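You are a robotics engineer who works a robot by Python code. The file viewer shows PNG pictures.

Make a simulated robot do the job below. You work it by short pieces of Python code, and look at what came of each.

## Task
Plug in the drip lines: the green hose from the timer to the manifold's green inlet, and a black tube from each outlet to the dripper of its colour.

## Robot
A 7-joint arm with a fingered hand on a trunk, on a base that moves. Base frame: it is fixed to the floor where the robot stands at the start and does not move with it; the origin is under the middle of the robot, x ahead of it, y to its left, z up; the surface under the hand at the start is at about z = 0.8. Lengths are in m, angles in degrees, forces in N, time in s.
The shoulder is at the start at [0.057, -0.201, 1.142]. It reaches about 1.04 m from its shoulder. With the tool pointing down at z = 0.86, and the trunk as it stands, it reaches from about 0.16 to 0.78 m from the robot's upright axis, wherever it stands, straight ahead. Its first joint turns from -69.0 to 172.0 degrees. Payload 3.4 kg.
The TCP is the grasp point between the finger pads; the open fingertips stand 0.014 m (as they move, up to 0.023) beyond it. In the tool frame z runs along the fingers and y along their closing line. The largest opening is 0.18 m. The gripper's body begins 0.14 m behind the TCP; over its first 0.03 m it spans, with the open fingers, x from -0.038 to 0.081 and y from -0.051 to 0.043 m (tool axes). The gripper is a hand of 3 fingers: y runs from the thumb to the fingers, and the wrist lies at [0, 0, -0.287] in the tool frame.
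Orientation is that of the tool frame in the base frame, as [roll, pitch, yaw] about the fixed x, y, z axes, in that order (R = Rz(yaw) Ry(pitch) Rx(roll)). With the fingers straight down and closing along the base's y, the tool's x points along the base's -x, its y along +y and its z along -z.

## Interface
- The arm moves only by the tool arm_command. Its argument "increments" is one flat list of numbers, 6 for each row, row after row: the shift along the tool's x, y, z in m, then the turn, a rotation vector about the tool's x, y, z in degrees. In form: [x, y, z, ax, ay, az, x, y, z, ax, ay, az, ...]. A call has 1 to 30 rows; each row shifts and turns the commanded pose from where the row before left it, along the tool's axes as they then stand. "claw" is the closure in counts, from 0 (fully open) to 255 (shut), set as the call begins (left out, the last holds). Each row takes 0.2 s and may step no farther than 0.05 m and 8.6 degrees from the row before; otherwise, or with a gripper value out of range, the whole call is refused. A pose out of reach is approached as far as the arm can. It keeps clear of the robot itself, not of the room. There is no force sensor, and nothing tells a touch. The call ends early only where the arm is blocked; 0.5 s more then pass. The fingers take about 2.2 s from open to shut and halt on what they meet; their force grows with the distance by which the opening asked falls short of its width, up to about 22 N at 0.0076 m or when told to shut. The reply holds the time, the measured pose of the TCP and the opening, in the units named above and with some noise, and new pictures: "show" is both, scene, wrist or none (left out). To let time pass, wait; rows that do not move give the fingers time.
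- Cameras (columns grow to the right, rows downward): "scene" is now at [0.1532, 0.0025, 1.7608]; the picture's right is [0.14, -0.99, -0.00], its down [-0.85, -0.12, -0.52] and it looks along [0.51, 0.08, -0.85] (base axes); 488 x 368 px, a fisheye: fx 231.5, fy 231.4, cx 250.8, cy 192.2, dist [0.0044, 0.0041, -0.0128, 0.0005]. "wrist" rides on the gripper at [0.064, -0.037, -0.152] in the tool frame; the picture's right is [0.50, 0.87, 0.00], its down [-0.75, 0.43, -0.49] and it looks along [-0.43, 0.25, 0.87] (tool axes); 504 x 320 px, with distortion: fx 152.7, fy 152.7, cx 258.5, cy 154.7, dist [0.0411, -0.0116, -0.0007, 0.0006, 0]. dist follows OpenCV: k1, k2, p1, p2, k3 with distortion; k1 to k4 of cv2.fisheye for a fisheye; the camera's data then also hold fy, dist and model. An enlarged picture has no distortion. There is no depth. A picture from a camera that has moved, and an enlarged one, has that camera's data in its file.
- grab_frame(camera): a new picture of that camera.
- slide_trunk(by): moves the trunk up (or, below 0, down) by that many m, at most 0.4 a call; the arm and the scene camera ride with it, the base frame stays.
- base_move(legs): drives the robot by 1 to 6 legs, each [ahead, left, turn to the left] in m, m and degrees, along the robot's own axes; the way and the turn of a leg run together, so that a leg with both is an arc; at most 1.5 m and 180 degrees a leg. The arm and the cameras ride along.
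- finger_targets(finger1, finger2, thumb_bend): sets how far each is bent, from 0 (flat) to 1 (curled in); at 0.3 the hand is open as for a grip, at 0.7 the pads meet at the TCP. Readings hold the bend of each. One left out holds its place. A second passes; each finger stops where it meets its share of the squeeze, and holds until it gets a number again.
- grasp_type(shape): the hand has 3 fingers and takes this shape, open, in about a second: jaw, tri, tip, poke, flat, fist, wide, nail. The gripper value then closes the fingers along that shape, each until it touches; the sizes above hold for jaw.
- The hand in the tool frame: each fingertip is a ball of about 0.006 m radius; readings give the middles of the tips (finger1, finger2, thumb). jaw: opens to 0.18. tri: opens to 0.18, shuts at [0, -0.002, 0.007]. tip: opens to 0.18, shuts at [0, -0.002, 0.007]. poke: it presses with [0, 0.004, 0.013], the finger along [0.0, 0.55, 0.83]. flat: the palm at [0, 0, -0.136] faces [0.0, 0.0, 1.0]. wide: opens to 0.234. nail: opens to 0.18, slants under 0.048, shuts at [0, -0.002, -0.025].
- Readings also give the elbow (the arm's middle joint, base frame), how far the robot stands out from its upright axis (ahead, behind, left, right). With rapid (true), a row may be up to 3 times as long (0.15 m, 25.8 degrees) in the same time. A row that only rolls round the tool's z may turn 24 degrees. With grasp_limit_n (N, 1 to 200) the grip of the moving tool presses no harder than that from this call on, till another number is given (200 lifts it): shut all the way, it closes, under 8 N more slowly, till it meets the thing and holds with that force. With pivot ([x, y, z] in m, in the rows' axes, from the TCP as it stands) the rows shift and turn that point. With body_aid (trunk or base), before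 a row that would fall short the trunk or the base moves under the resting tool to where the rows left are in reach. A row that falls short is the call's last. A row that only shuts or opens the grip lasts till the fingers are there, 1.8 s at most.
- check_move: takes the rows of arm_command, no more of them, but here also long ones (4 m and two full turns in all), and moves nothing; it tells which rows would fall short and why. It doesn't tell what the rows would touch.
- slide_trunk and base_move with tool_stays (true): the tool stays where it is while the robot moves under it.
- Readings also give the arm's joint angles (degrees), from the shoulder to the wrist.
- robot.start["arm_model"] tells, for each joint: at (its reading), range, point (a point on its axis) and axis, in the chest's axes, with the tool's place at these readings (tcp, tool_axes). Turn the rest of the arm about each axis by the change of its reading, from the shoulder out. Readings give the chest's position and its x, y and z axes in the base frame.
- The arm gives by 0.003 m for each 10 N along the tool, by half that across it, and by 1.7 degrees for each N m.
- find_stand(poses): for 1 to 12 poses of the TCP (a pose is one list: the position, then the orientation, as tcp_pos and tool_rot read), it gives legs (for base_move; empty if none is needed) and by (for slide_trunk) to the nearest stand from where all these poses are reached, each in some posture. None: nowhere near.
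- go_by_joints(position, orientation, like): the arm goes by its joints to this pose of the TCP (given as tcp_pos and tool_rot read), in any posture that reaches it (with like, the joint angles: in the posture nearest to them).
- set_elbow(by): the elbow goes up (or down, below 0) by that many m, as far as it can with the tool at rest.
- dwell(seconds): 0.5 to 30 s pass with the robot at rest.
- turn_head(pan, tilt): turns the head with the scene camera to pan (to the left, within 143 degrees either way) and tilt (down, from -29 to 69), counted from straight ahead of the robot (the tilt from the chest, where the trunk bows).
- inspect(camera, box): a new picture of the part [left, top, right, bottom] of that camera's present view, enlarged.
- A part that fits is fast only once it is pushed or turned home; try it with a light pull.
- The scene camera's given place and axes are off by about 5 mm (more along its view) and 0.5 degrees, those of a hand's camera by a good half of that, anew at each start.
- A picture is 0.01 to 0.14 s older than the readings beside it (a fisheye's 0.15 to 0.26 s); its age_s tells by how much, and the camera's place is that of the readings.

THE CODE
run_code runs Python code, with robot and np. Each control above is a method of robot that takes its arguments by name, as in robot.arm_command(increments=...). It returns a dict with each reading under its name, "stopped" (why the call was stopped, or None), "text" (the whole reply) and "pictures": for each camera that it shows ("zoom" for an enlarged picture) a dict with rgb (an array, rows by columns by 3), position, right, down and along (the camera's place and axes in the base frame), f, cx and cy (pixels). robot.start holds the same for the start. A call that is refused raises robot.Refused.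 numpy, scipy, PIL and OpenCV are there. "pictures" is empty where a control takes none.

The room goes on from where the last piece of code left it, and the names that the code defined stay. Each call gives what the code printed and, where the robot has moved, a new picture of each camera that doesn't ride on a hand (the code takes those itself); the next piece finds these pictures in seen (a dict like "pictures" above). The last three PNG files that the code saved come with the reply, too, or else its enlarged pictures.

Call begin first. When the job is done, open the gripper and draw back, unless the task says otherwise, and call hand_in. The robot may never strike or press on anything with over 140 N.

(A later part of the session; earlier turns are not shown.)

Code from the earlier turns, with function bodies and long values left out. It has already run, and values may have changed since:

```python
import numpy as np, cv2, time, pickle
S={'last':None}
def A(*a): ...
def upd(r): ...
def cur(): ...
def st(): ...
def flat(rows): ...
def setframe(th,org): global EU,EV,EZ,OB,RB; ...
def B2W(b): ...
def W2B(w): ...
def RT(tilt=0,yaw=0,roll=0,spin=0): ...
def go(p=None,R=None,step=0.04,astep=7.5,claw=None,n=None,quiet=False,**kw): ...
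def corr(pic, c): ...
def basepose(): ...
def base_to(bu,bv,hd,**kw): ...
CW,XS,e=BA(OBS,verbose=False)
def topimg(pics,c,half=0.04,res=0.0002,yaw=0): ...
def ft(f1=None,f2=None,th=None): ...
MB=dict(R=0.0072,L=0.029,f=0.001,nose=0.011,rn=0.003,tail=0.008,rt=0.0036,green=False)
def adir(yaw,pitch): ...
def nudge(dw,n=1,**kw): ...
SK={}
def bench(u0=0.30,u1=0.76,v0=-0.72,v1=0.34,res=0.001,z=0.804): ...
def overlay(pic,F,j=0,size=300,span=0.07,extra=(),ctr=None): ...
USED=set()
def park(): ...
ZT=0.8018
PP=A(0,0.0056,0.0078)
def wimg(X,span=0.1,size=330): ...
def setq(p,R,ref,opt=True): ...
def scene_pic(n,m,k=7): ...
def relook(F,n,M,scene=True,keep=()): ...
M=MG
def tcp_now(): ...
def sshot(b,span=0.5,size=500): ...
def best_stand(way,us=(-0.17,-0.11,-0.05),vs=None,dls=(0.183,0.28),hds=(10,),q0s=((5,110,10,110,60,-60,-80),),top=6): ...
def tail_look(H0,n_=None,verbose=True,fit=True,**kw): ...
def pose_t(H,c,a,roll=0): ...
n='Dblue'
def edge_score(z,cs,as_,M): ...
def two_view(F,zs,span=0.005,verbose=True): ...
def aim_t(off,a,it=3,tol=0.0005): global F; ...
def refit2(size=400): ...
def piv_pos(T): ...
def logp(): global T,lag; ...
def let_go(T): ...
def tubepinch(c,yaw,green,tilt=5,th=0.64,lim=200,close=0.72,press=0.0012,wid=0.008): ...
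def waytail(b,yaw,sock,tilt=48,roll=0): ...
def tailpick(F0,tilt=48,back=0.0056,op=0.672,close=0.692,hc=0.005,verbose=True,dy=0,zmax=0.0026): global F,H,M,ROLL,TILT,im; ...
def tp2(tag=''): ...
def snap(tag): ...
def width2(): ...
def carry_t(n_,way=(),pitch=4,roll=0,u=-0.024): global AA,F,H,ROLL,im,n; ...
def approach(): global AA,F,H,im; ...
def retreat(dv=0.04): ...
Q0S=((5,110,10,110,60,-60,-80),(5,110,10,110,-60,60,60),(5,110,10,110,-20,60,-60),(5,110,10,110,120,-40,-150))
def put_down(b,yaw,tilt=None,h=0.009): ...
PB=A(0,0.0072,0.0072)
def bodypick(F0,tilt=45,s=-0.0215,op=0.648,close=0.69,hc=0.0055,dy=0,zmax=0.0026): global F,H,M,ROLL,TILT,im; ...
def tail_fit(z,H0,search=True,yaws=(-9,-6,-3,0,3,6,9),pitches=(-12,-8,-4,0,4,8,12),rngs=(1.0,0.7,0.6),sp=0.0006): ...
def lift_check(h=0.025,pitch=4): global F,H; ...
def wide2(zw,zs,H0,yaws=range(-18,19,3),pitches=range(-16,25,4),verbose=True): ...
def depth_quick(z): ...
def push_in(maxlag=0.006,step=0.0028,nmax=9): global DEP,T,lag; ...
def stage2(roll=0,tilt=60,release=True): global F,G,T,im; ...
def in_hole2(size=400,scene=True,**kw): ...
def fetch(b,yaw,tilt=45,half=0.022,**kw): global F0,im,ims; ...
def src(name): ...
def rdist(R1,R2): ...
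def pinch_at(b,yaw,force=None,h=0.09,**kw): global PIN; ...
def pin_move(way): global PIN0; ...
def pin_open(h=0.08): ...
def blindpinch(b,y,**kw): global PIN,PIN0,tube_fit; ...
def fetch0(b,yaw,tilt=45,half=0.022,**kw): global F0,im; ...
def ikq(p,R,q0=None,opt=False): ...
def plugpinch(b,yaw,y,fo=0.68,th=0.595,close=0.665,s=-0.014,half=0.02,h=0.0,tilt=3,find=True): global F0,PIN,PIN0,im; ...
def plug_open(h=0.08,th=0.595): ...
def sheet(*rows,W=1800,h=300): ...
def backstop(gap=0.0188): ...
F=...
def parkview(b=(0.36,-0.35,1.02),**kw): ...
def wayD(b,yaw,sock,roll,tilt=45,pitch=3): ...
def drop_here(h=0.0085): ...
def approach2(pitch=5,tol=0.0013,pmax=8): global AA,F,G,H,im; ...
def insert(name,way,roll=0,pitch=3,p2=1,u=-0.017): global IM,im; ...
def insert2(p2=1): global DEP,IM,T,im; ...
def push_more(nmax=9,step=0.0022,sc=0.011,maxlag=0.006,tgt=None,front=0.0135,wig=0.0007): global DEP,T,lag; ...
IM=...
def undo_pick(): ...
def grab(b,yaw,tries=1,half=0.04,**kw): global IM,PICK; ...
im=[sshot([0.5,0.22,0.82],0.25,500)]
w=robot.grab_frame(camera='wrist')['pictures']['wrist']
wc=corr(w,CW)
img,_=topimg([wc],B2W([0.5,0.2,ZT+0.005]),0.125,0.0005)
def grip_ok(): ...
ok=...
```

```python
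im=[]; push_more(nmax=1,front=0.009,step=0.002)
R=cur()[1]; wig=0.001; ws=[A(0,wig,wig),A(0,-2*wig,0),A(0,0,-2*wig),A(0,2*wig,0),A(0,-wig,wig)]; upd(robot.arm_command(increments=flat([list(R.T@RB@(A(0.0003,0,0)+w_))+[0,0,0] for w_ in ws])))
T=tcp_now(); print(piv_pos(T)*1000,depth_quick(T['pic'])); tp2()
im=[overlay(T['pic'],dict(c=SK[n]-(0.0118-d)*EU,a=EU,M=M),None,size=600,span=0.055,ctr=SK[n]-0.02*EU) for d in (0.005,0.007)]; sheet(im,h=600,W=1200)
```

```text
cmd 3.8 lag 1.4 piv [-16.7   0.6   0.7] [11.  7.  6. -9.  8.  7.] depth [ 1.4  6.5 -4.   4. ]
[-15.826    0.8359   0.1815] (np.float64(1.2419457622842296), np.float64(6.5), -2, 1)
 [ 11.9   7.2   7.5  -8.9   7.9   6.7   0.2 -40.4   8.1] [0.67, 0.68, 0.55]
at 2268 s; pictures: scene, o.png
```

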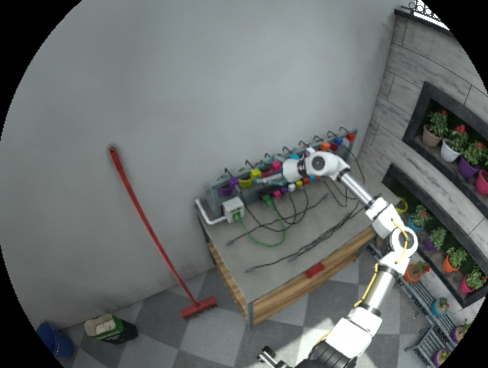

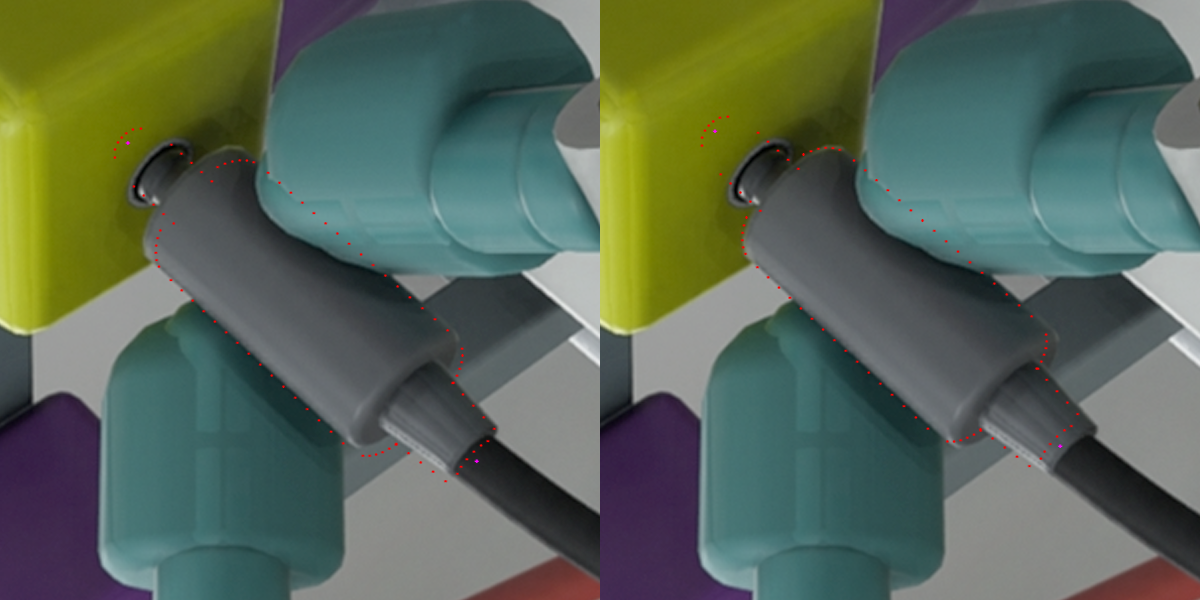

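```python
S['lag']=0.0015; G=stage2(); print(G['gap'],S['last']['joint angles']); sheet(im)
```

```text
in hole [ 1.6  6.  -2.   1. ] [41, 21] rms 0.60 gap 6.1 tip [5.7 0.  0.3] [-1.5  1.3]
pinch err [ 0.1 -0.4 -0.5] 3
 [  6.8   4.4   7.4  -9.    4.6   7.4   0.6 -36.2   6.7] [0.69, 0.69, 0.57]
  cmd 1.0 lag 0.3 piv [-40.5   1.6   1. ] [ 6.  4.  7. -9.  4.  6.] depth [ 0.8 12.  -2.   1. ]
  cmd 3.8 lag 2.3 piv [-40.7   1.1   1.2] [ 6.  5.  6. -9.  6.  6.] depth [ 0.8 12.  -2.   1. ]
  cmd 6.6 lag 3.3 piv [-38.6  -1.2   0.7] [ 6.  6.  7. -8.  6.  6.] depth [0.8 0.  0.  4. ]
  cmd 9.4 lag 5.9 piv [-36.4  -1.4   0.1] [10.  5.  9. -7.  6.  8.] depth [ 0.7 12.   4.  -2. ]
  cmd 12.2 lag 6.0 piv [-31.2   0.3   3.6] [10. -0.  8. -9.  1.  9.] depth [0.6 0.  0.  4. ]
  cmd 13.2 lag 6.9 piv [-31.1   0.4   3.4] [10. -0.  8. -9.  1.  9.] depth [0.5 1.  0.  4. ]
  cmd 14.2 lag 7.9 piv [-31.2   0.1   2.1] [10.  0.  8. -9.  1.  9.] depth [0.6 0.5 0.  4. ]
  cmd 17.0 lag -0.5 piv [-25.4  -0.3 -10. ] [  8.   9.   8. -10.   9.   7.] depth [0.9 0.5 4.  4. ]
in hole [ 1.5 10.   2.  -2. ] [32, 26] rms 0.83 gap 1.2 tip [10.6 -0.3 -0.3] [ 0.5 -2.2]
0.0012135517934680226 [4.9, 94.6, 25.8, 103.5, -110.3, 52.9, 32.3]
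at 2286 s; pictures: scene, o.png
```

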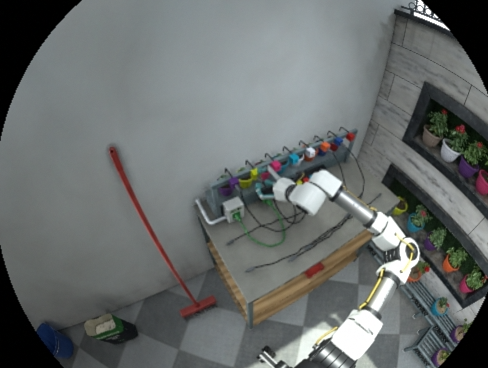

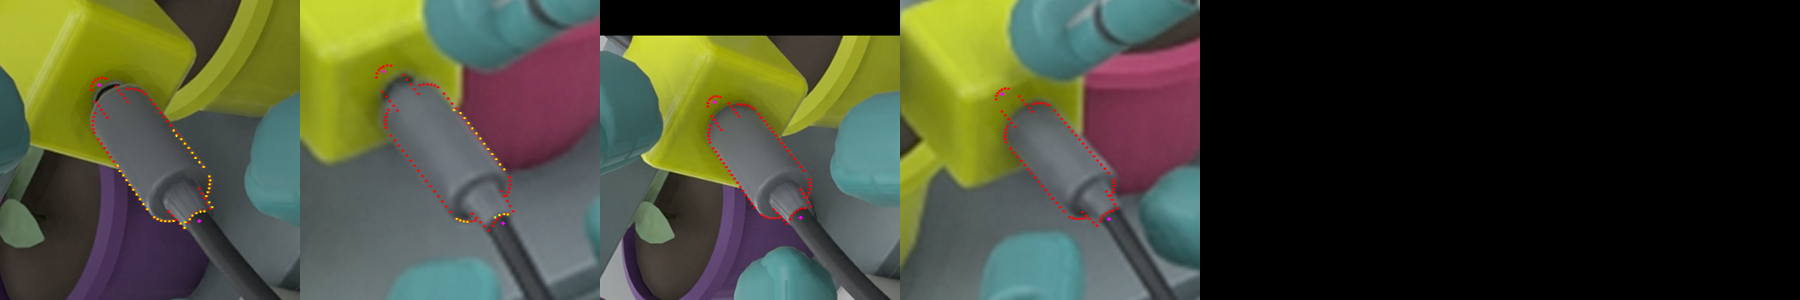

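```python
s_=src('stage2')[1].replace("nh=nh+1 if (dq[1]>=10.5 and q[0]>-0.0338) else 0","nh=nh+1 if ((dq[1]>=10.5 and q[0]>-0.0338) or q[0]>-0.0322) else 0")
open('lib46.py','w').write(s_); exec(s_)
nudge(0.012*EZ-0.004*EU,2)
R=RT(35,0,0,-90); r=go(SK[n]+RB@A(-0.04,0,0.03)-R@PP,R,step=0.01)
pk=relook(None,n,M); Ff=dict(c=SK[n].copy(),a=EU,M=M)
sheet([overlay(z,Ff,None,size=600,span=0.06) for z in pk],h=600,W=1200)
```

```text
at 2288 s; pictures: scene, o.png
```

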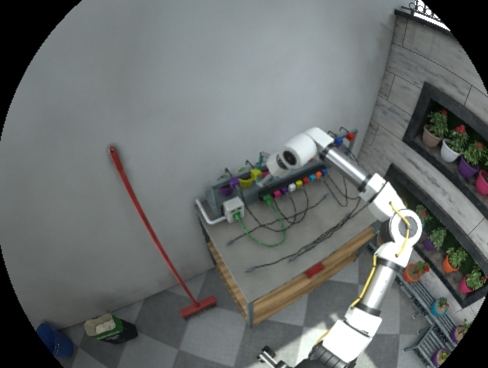

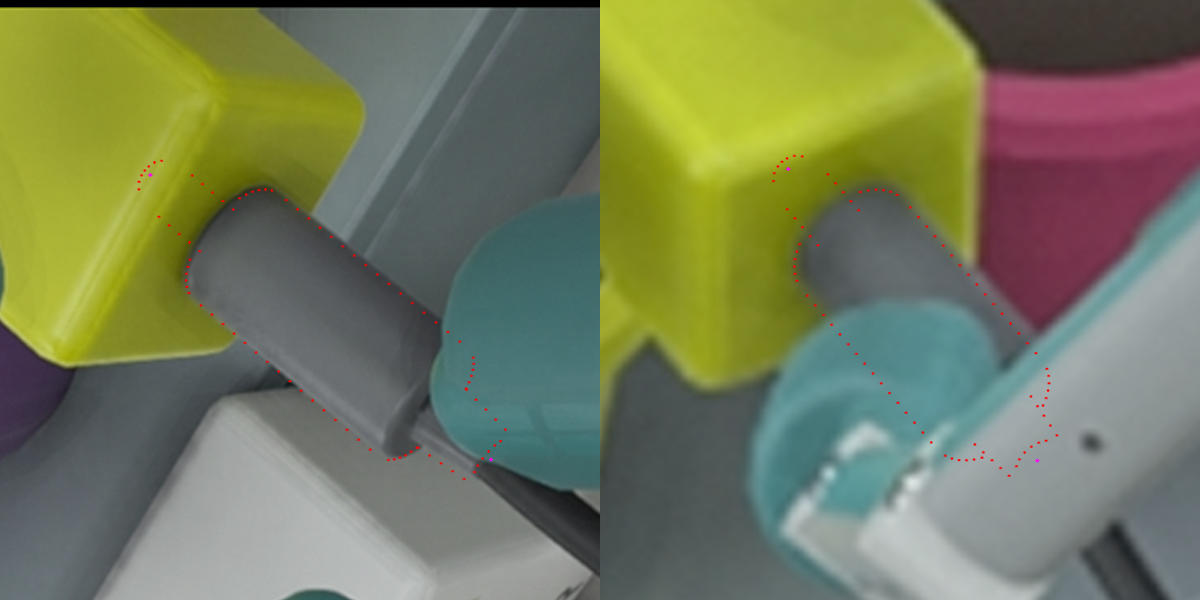

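```python
USED.add('Dyellow')
nudge(-0.02*EU+0.04*EZ,3); nudge(-0.10*EU+0.02*EZ,3)
r=go(B2W([0.38,0.0,1.1]),RT(25,0,0,-90),step=0.04); parkview((0.30,-0.2,1.05))
img=bench(u0=0.34,u1=0.74,v0=-0.62,v1=0.34,res=0.0006); sheet([img],[sshot([0.6,-0.1,0.9],0.6,666)],h=666,W=1600)
```

```text
True [75.0, 123.6, -45.1, 83.3, -71.3, 98.2, -20.3]
at 2295 s; pictures: scene, o.png
```

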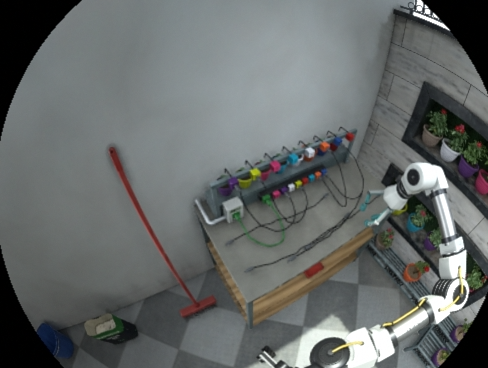

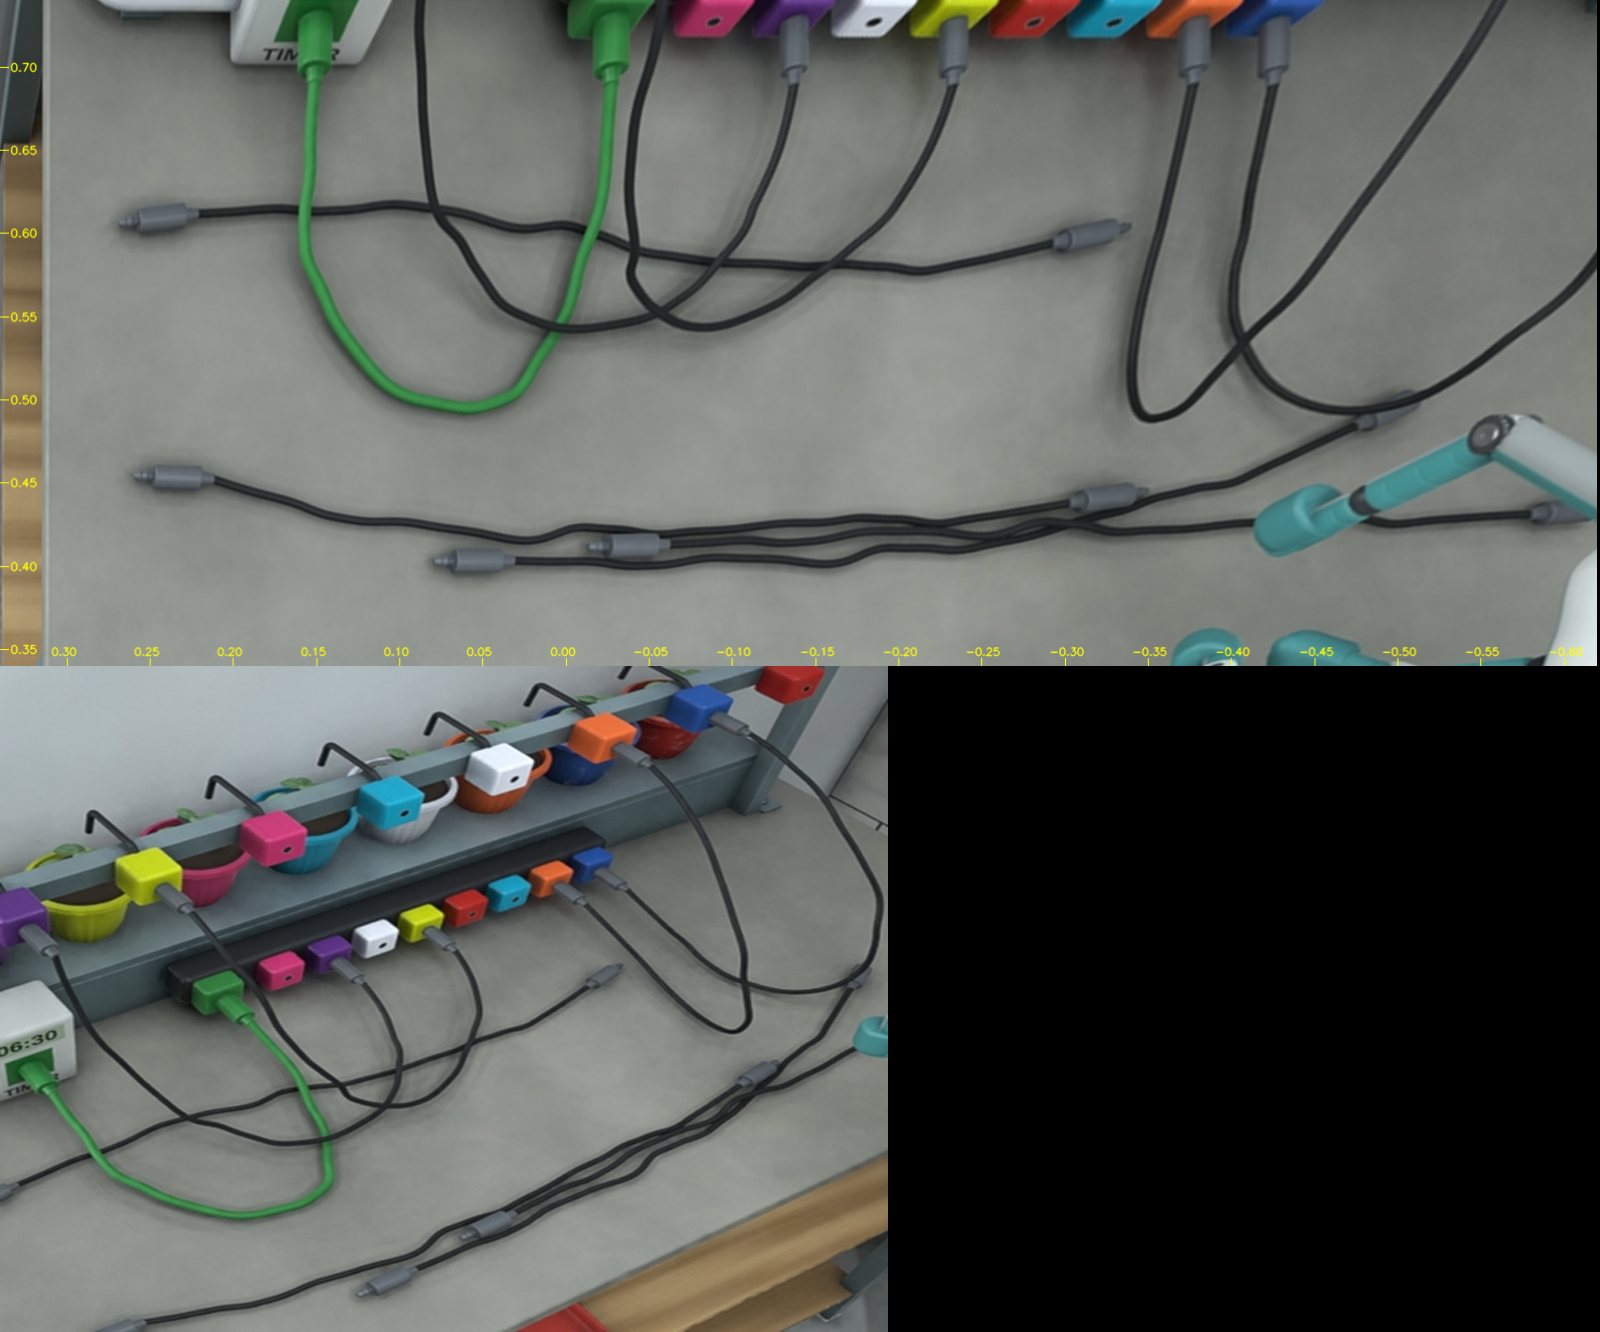

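```python
r=go(B2W([0.42,0.05,1.03]),RT(10,40,0,-90),step=0.04)
ok=setq(B2W([0.45,0.235,0.94]),RT(3,88,0,0),[-25,125,35,100,-62,75,45]); print(ok,S['last']['joint angles'])
if ok:
    P=plugpinch((0.453,0.236),88,88); print(P,S['last']['joint angles'])
    if P is not None:
        ok=pin_move([(0.454,0.238,0.015,0),(0.52,0.28,0.035,-8),(0.57,0.37,0.035,-12)]); im.append(bench(u0=0.34,u1=0.74,v0=-0.5,v1=0.34,res=0.001))
    sheet(im,h=400,W=2100)
```

```text
setq [-17. 124.  32. 103. -60.  80.  40.] e 0.000 m 23 zmin 0.94 umax 0.45 0.45
t 2299.6 p [0.4085, 0.3018, 0.9405] rot [179.8, 3.3, -83.1] w 0.0328 q [-16.2, 124.2, 32.1, 103.5, -59.3, 80.1, 40.8] base [-0.1764, 0.412, 18.7] trunk [-0.183, 0.359]
True [-16.2, 124.2, 32.1, 103.5, -59.3, 80.1, 40.8]
plug [0.453  0.2319 0.8091] 88 sc 2.25 [81]
z -0.2 -0.2
width 21.9 [  9.8   6.2   7.3  -9.8   4.7   8.3  -0.8 -16.5   7.1] [0.68, 0.68, 0.65]
(array([0.4069, 0.2982, 0.8086]), np.float64(88.42560445788017)) [-25.7, 122.0, 27.4, 109.1, -68.4, 66.2, 44.3]
True width 21.9
True width 21.7
True width 21.7
at 2311 s; pictures: scene
```

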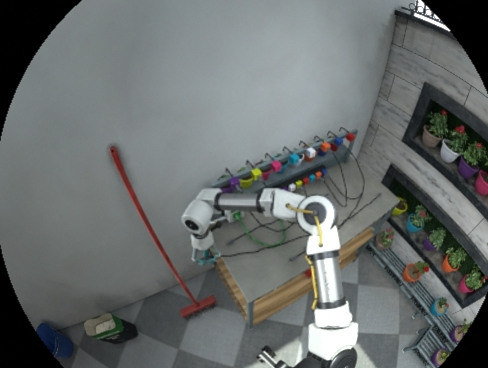

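```python
ok=pin_move([(0.58,0.30,0.06,-35),(0.565,0.24,0.03,-50),(0.555,0.235,0.001,-45)])
im=[wimg(cur()[0],0.15,400)]; plug_open(0.08,th=0.59)
r=go(B2W([0.42,0.05,1.03]),RT(10,10,0,-90),step=0.04); parkview((0.30,-0.2,1.05))
img=bench(u0=0.34,u1=0.74,v0=-0.5,v1=0.34,res=0.0007); sheet(im+[img],h=571,W=1800)
```

```text
True width 21.7
True width 21.7
True width 21.7
True [-67.3, 70.9, 120.5, 84.8, -95.0, 117.0, -16.6]
at 2325 s; pictures: scene, o.png
```

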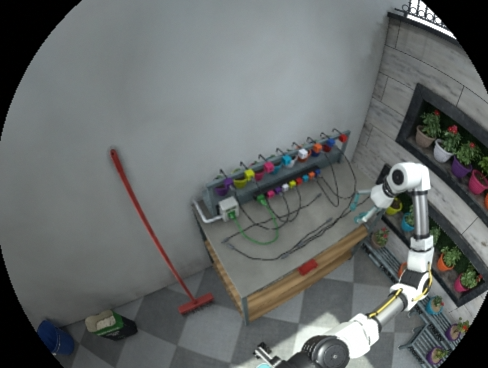

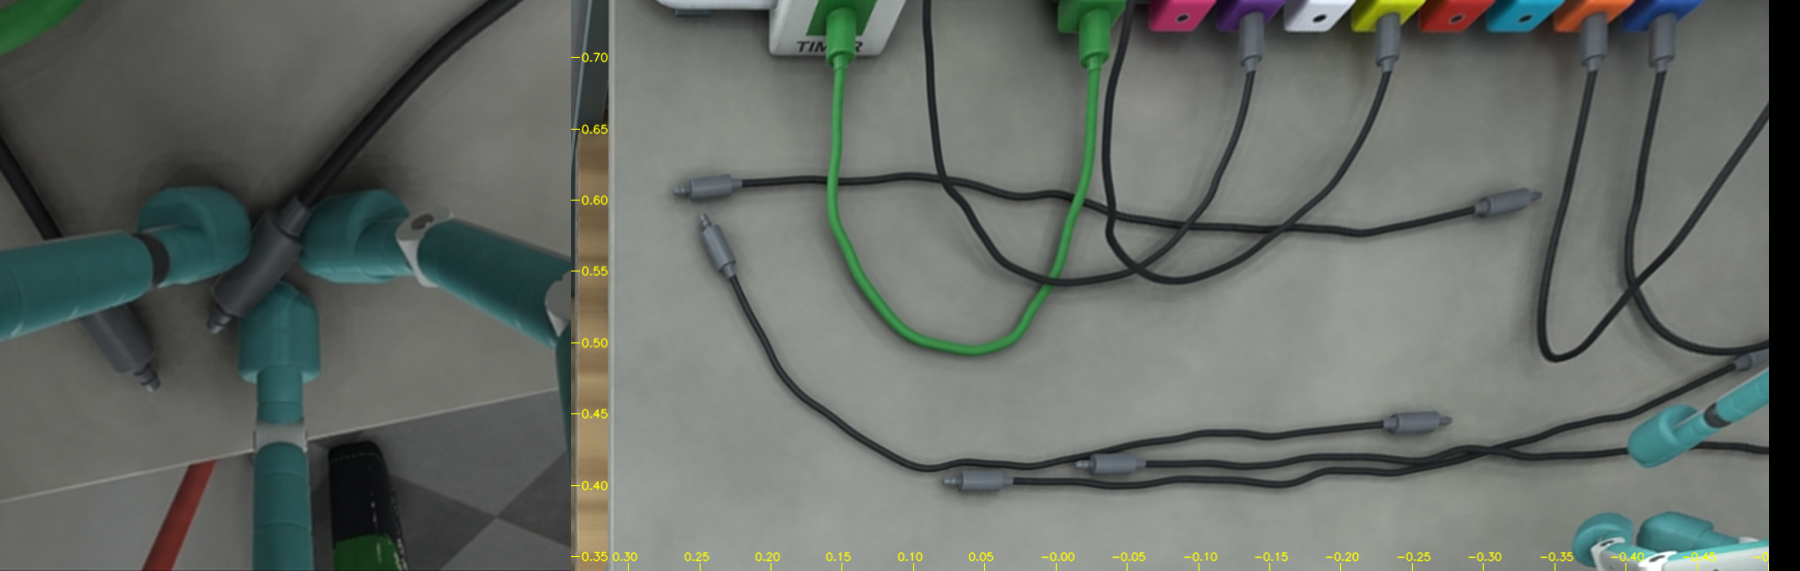

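```python
st()
r=go(B2W([0.42,-0.05,1.05]),RT(10,0,0,-90),step=0.04); st()
p,R=B2W([0.43,-0.08,1.0]),RT(3,90,0,0)
print(ikq(p,R,[0,110,15,75,-65,95,0],opt=True)[:2])
```

```text
t 2324.9 p [0.3274, -0.1509, 1.0513] rot [-164.8, 0.0, -80.9] w 0.0222 q [-67.3, 70.9, 120.5, 84.8, -95.0, 117.0, -16.6] base [-0.1764, 0.412, 18.7] trunk [-0.183, 0.359]
t 2326.5 p [0.4235, 0.0128, 1.0527] rot [-169.8, 0.2, -81.4] w 0.0222 q [-66.2, 90.6, 112.9, 88.9, -92.8, 117.0, 8.6] base [-0.1762, 0.4121, 18.7] trunk [-0.183, 0.359]
(array([ 13.4485, 118.3535, -13.9897,  77.8202, -57.4901,  87.8393,  -7.4206]), np.float64(2.342760717172288e-16))
at 2327 s; pictures: scene
```

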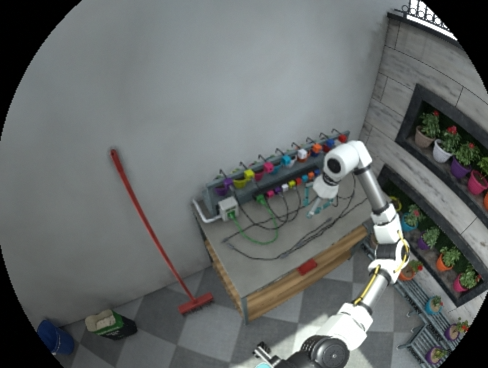

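```python
print({k:v for k,v in S['last'].items() if 'chest' in k or 'trunk' in k})
ok=setq(B2W([0.40,-0.05,1.05]),RT(3,90,0,0),[13,118,-14,78,-57,88,-7]); print(ok,S['last']['joint angles'])
if ok:
    base_to(-0.11,0.24,10); print(basepose())
    r=go(B2W([0.44,-0.24,0.95]),RT(3,90,0,0),step=0.04); print(r['ok'],S['last']['joint angles'])
    P=plugpinch((0.445,-0.252),-88,92,fo=0.683); print(P,S['last']['joint angles'])
    sheet(im,h=400,W=1200)
```

```text
{'trunk travel left (down, up)': [-0.183, 0.359], 'chest position': [-0.1242, 0.4225, 1.1094], 'chest axes': [[0.9321, 0.3204, -0.1691], [-0.3241, 0.946, 0.0062], [0.162, 0.049, 0.9856]]}
setq [ 21. 122. -15.  83. -56.  92.  -4.] e 0.000 m 23 zmin 1.03 umax 0.46 0.46
t 2327.8 p [0.4043, 0.0114, 1.0475] rot [-179.6, 3.0, -81.1] w 0.0222 q [-60.7, 92.4, 94.7, 84.0, -89.2, 116.7, 7.3] base [-0.1765, 0.412, 18.7] trunk [-0.183, 0.359]
True [-60.7, 92.4, 94.7, 84.0, -89.2, 116.7, 7.3]
base [-0.1063  0.2444 10.43  ]
[-0.1063  0.2441 10.43  ]
True [-65.5, 92.2, 84.1, 83.3, -88.2, 101.7, 6.0]
plug [ 0.4442 -0.2505  0.8072] -87 sc 1.98 [71]
z -1.1 -1.1
width 21.8 [  9.2   6.8   7.4  -9.6   6.9   7.4   0.3 -14.9   8. ] [0.68, 0.68, 0.66]
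(array([ 0.4703, -0.1795,  0.8086]), np.float64(-86.80856630195251)) [-66.1, 88.2, 72.7, 85.7, -87.7, 87.9, 1.0]
at 2340 s; pictures: scene, o.png
```

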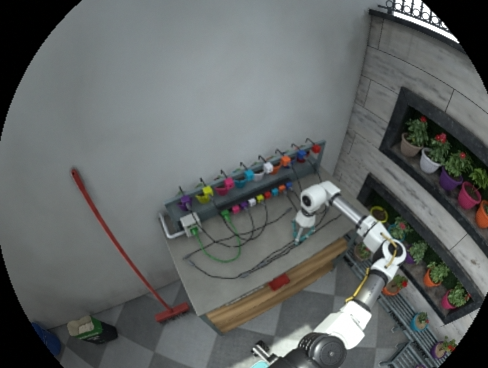

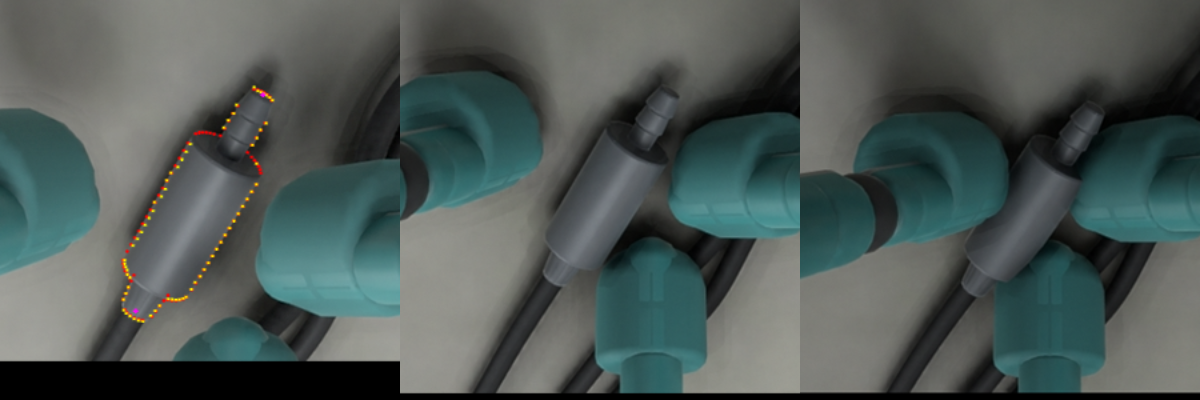

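```python
ok=pin_move([(0.446,-0.25,0.015,0),(0.49,-0.25,0.025,10),(0.522,-0.248,0.012,20),(0.522,-0.246,0.001,18)]); im=[wimg(cur()[0],0.12,400)]; plug_open(0.06); im.append(wimg(B2W([0.522,-0.246,ZT]),0.15,400))
r=go(B2W([0.48,-0.17,1.0]),cur()[1],step=0.04); st(); print(S['last']['elbow'])
r=upd(robot.set_elbow(by=0.12)); st(); print(S['last']['elbow'])
sheet(im,h=400,W=1200)
```

```text
True width 22.9
True width 22.9
True width 22.9
True width 22.9
t 2349.2 p [0.5028, -0.0943, 1.0002] rot [179.8, 3.0, -59.8] w 0.0233 q [-46.1, 103.7, 80.0, 79.1, -83.7, 113.2, -7.0] base [-0.1428, 0.2248, 19.3] trunk [-0.186, 0.356]
[0.2145, -0.2524, 1.1477]
t 2351.5 p [0.5029, -0.0938, 1.0004] rot [179.9, 3.1, -59.8] w 0.0233 q [-1.8, 118.9, 10.7, 80.5, -59.1, 91.7, -14.2] base [-0.1428, 0.2248, 19.3] trunk [-0.198, 0.345]
[0.1746, -0.2373, 1.2665]
at 2351 s; pictures: scene, o.png
```

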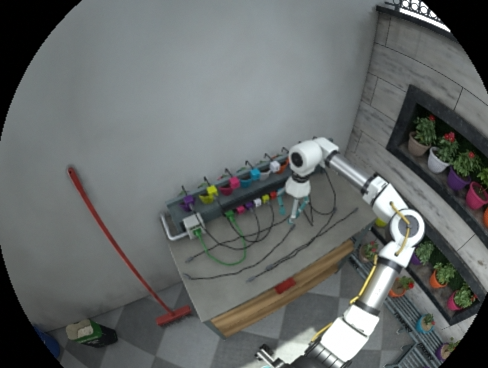

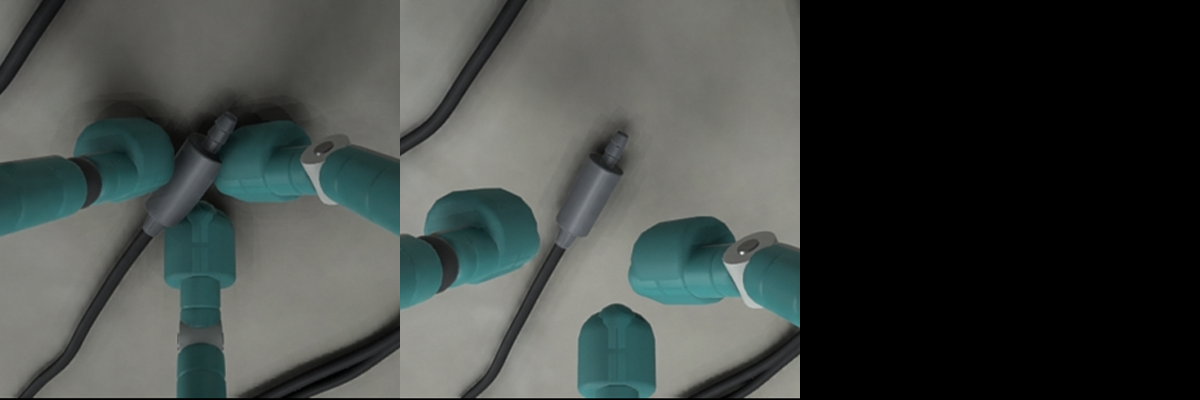

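```python
def wayM(b,yaw,sock,roll,tilt=45):
    s=W2B(SK[sock]); out=[]
    for X,R in [([b[0],b[1],0.86],RT(tilt,yaw,0,-90)),([b[0],b[1],0.812],RT(tilt,yaw,0,-90)),([0.6,(b[1]+s[1])/2,0.85],RT(tilt,yaw/2,roll,-90)),([0.65,s[1],s[2]],RT(tilt,0,roll,-90)),([0.68,s[1],s[2]],RT(tilt,0,roll,-90)),([0.66,s[1],s[2]],RT(60,0,roll,-90))]:
        out.append((B2W(X)-R@PB,R))
    return out
res=best_stand(wayM((0.522,-0.246),-69,'Mcyan',-22),us=(-0.11,-0.05),vs=(0.05,0.15,0.24),dls=(0.183,),q0s=Q0S,top=6)
R=RT(45,-69,0,-90); p=B2W([0.50,-0.19,0.92])
ok=setq(p,R,[-6,120,10,103,-109,83,105]); ft(0.672,0.672,0.56)
n='Mcyan'
for X,R in [([0.58,-0.24,0.86],RT(45,-40,-15,-90)),([0.64,-0.27,0.85],RT(45,-15,-22,-90)),([0.655,-0.2985,0.8425],RT(45,0,-22,-90))]:
    r=go(B2W(X)-R@PB,R,step=0.02)
print(r['ok'],S['last']['joint angles'])
w=robot.grab_frame(camera='wrist')['pictures']['wrist']
sheet([w['rgb'],sshot([0.6,-0.3,0.9],0.4,500),sshot([0.67,-0.3,0.8425],0.1,500)],h=500,W=1800)
```

```text
20 (-0.11, 0.24, 10, 0.183) elbow v -0.31 [ -16.  121.   16.  105. -111.   82.  113.] [ -23.  121.   16.  105. -114.   79.  119.] [ -11.  113.    1.   86. -109.   30.   28.]
19 (-0.11, 0.24, 10, 0.183) elbow v -0.32 [-14. 118.   6. 125.  62. -85. -47.] [-21. 118.   7. 124.  57. -82. -42.] [  -8.  112.  -12.  104.   37.  -32. -114.]
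19 (-0.11, 0.24, 10, 0.183) elbow v -0.32 [-14. 118.   6. 125.  62. -85. -47.] [-21. 118.   7. 124.  57. -82. -42.] [  -8.  112.  -12.  104.   37.  -32. -114.]
16 (-0.11, 0.15, 10, 0.183) elbow v -0.40 [-25. 127.  20. 128.  69. -89. -37.] [-31. 128.  19. 128.  65. -86. -32.] [ -17.  115.   -1.  112.   34.  -42. -106.]
16 (-0.11, 0.15, 10, 0.183) elbow v -0.40 [-25. 127.  20. 128.  69. -89. -37.] [-31. 128.  19. 128.  65. -86. -32.] [ -17.  115.   -1.  112.   34.  -42. -106.]
14 (-0.11, 0.15, 10, 0.183) elbow v -0.40 [ -27.  129.   27.  107. -106.   87.  123.] [ -33.  130.   27.  107. -109.   84.  128.] [ -19.  118.   12.   96. -119.   40.   46.]
setq [ -17.  126.   20.  110. -106.   88.  118.] e 0.000 m 21 zmin 0.92 umax 0.50 0.49
t 2354.6 p [0.5227, -0.1103, 0.9205] rot [-135.2, -0.3, -150.2] w 0.0233 q [-15.5, 126.7, 18.9, 110.1, -104.4, 87.4, 118.1] base [-0.1427, 0.2248, 19.3] trunk [-0.198, 0.345]
True [-2.4, 112.2, -6.8, 91.9, -114.0, 32.0, 32.3]
at 2361 s; pictures: scene, o.png
```

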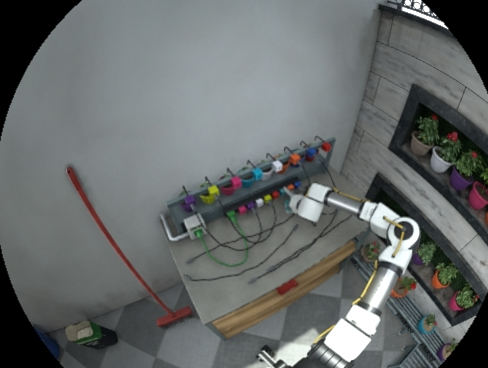

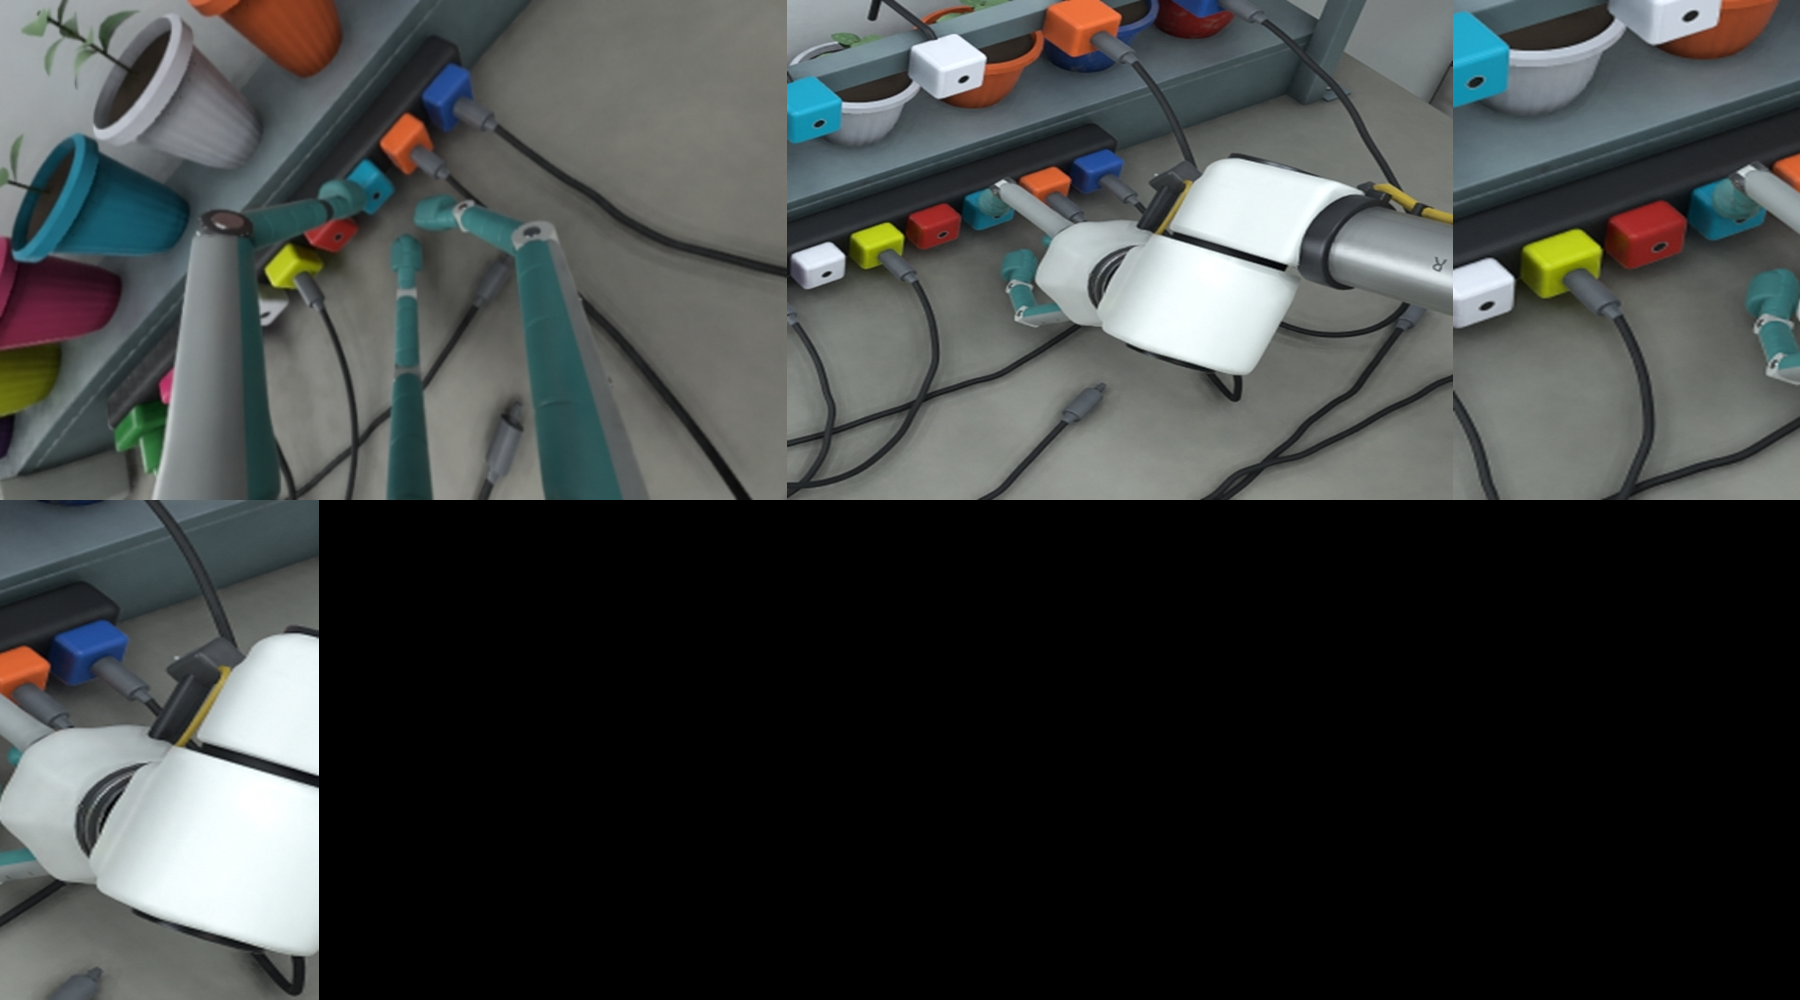

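```python
R=RT(45,0,-10,-90); r=go(B2W([0.655,-0.2985,0.8425])-R@PB,R,step=0.02,astep=4)
w=robot.grab_frame(camera='wrist')['pictures']['wrist']; zs=scene_pic(n,SK[n]-0.03*EU)
sheet([w['rgb'],sshot([0.6,-0.3,0.9],0.4,500)],[overlay(zs,dict(c=SK[n]-0.025*EU,a=EU,M=MB),None,size=500,span=0.08)],h=500,W=1500)
```

```text
at 2362 s; pictures: scene, o.png
```

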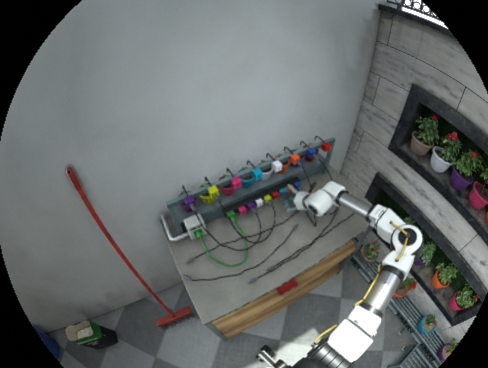

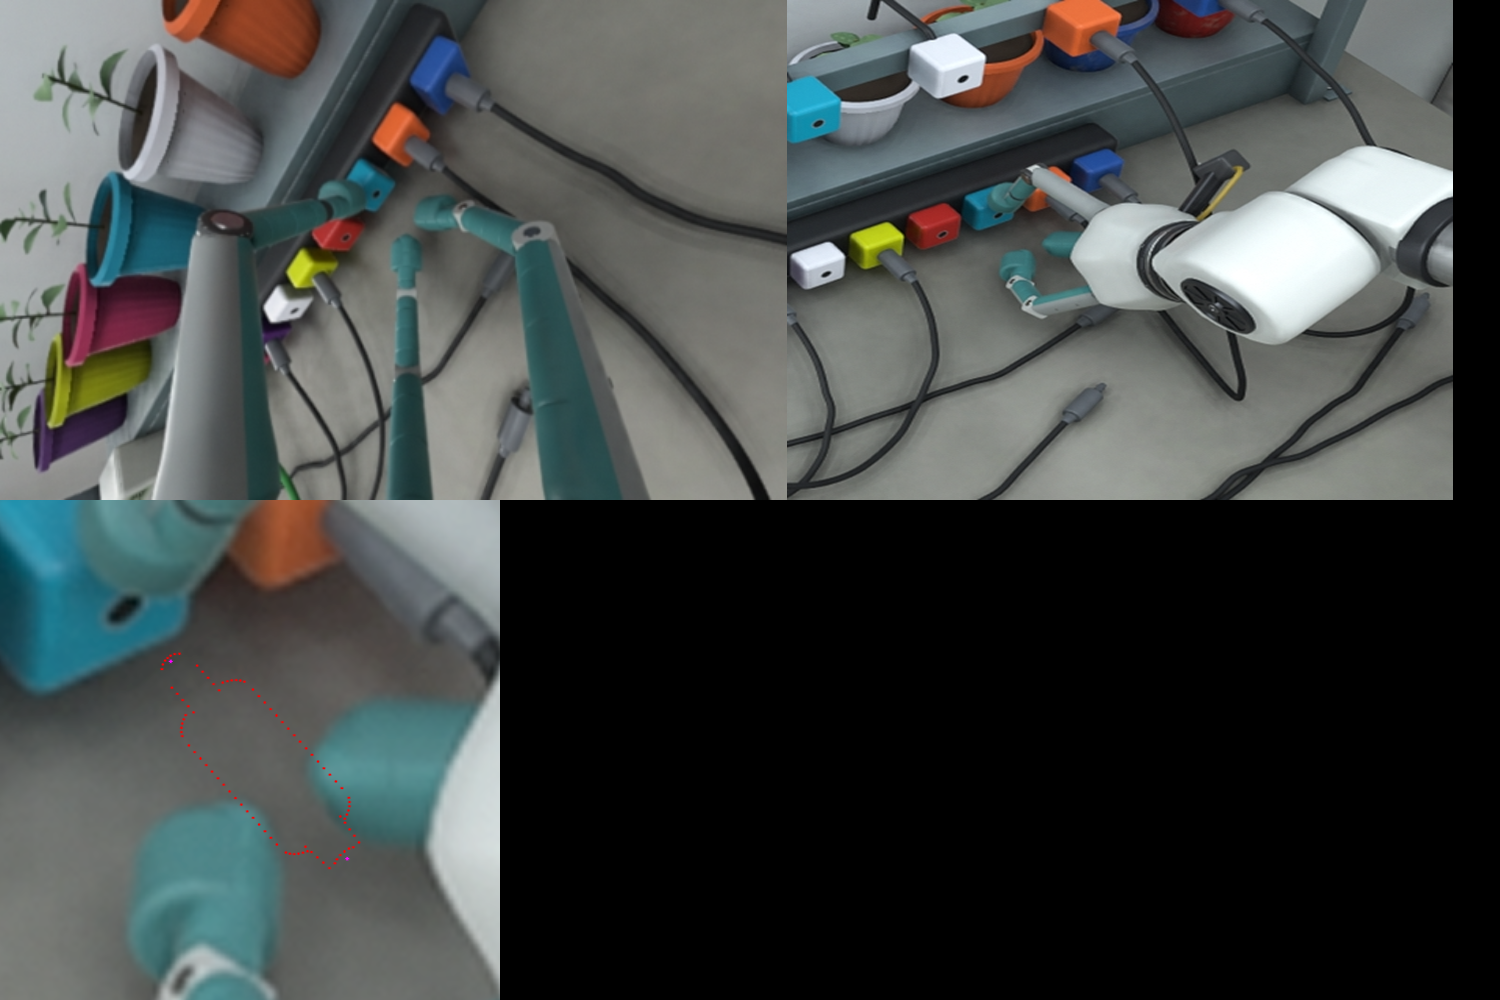

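```python
for X,R in [([0.63,-0.26,0.86],RT(45,-15,-18,-90)),([0.55,-0.21,0.89],RT(45,-50,-5,-90))]:
    r=go(B2W(X)-R@PB,R,step=0.03)
ok=grab((0.522,-0.246),-69,tries=2,tilt=45,s=-0.0215,th=0.56); print(ok,S['last']['joint angles'])
if ok:
    ok=insert('Mcyan',[([0.59,-0.255,0.85],-45,3,-12),([0.645,-0.28,0.85],-15,3,-15)],roll=-14); print(ok,S['last']['joint angles'])
sheet(IM)
```

```text
hunt [ 0.529 -0.255  0.809] -65 1.96
bodypick err mm: s 0.3 y -0.3 z 1.3 [67] plug z 5.8 [[0.0169, 0.009, 0.0063], [-0.0168, 0.009, 0.0067]]
   now s 0.4 y -0.4 z 2.1 [[0.0171, 0.0081, 0.0083], [-0.0176, 0.0093, 0.0079]]
   now s 0.5 y -0.2 z 0.4 [[0.0171, 0.008, 0.0058], [-0.0168, 0.0075, 0.0061]]
a [ 10.9   5.7   7.5 -12.1   6.5   7.1  -0.1 -37.8   6.7] [0.67, 0.67, 0.56]
b z 816.2 [  9.    6.1   6.6 -12.7   5.3   6.3  -0.1 -37.8   6.7] [0.68, 0.67, 0.56]
2377.8  ang [-64.    4.7] inhand [ 3.7 43.1] e [-1.7 -1.4  0.1] [54] rms 0.73 sc 1.88 piv [-2.6  6.9  7.6]
width 24.0 [  9.4   5.4   7.2 -14.6   8.4   8.   -0.1 -37.8   6.7] [0.68, 0.66, 0.56]
True [-24.1, 129.1, 11.0, 107.4, -112.9, 75.4, 125.7]
True width 21.8 [-1.5, 122.1, -18.3, 92.4, -104.9, 18.1, 42.6]
2382.8 holes 3 True tip [-16.    4.1   5.7] ang [3.6 7.3] inhand [ 6.1 38.2] e [-4.6  0.  -0.6] [0] rms 9.00 sc -0.03 piv [-1.6  0.7  7.6]
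wide 0.06 [2] [-9.9 18.9] [-14.1  -4.8  14. ]
two views: t [-0.  0.] sc -0.00 [1, 0] rms 0.01 tip [-14.3  -5.2  13.7] [-10.   18.9] e [-0.7 -0.8 -0.8] sd [13.31  6.03 15.17 19.89 19.96]
 [  9.3   6.    7.5 -12.5  -4.6   7.8  -0.1 -37.8   6.7] [0.68, 0.69, 0.56]
  aim [-3.7  0.7 -1.8] [-0.  1.] 3 True
two views: t [-0.5  0.5] sc 0.05 [0, 0] rms 0.00 tip [-3.8  0.4 -1.8] [0.1 0.1] e [-6.3 -1.5 -3.5] sd [20.   10.53 17.16 19.91 19.97]
poor fit
 [  9.3   6.    7.5 -12.5  -4.6   7.8  -0.1 -37.8   6.7] [0.68, 0.69, 0.56]
False [-5.8, 123.1, -16.0, 88.4, -93.0, 18.0, 31.7]
at 2384 s; pictures: scene, o.png
```

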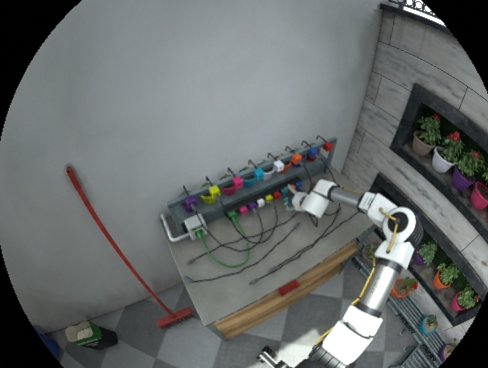

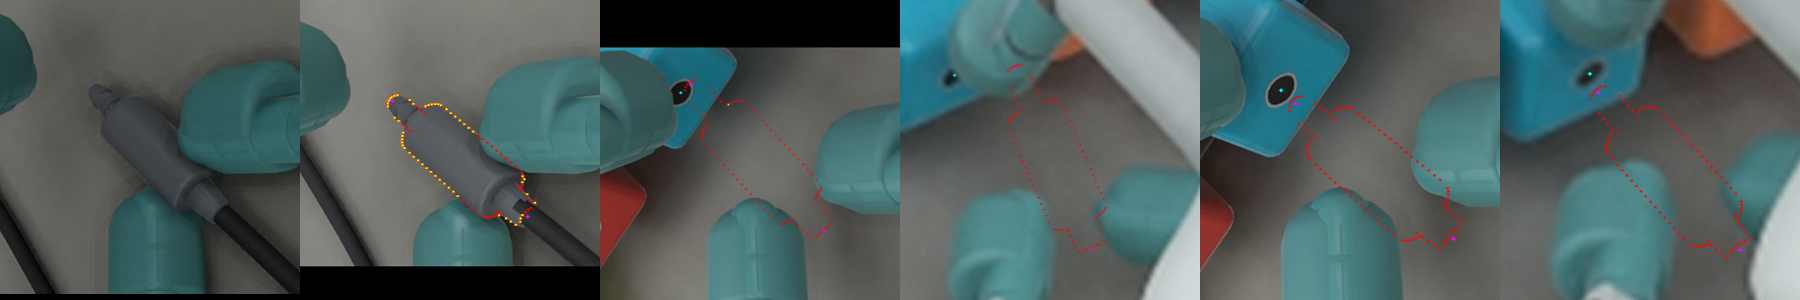

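```python
def grip_ok():
    T=np.array(S['last']['fingertips']); y=T[:2,1]
    return F['sc']>0.8 and F['n'][0]>=20 and abs(F['inh'][0])<12.5 and 0.003<y.mean()<0.0155 and abs(y[0]-y[1])<0.0045 and 0.0205<width2()<0.0265 and -0.0100<F['e'][0]<-0.0033
def insert(name,way,roll=0,pitch=3,p2=1,u=-0.017):
    global im,IM
    ok=carry_t(name,way=way,pitch=pitch,roll=roll,u=u); IM=IM+list(im); tp2()
    if not ok or F['n'][0]<14: print('plug not seen'); return False
    return insert2(p2)
nudge(RB@A(-0.03,0.02,0.015),3); ft(0.618,0.618,0.56); r=go(B2W([0.57,-0.2,0.92]),RT(45,-40,0,-90),step=0.03)
w=robot.grab_frame(camera='wrist')['pictures']['wrist']; wc=corr(w,CW)
img,_=topimg([wc],B2W([0.58,-0.25,ZT+0.006]),0.12,0.0004)
b_=bench(u0=0.34,u1=0.74,v0=-0.4,v1=0.34,res=0.0007)
sheet([img,b_],h=571,W=1700)
```

```text
at 2388 s; pictures: scene, o.png
```

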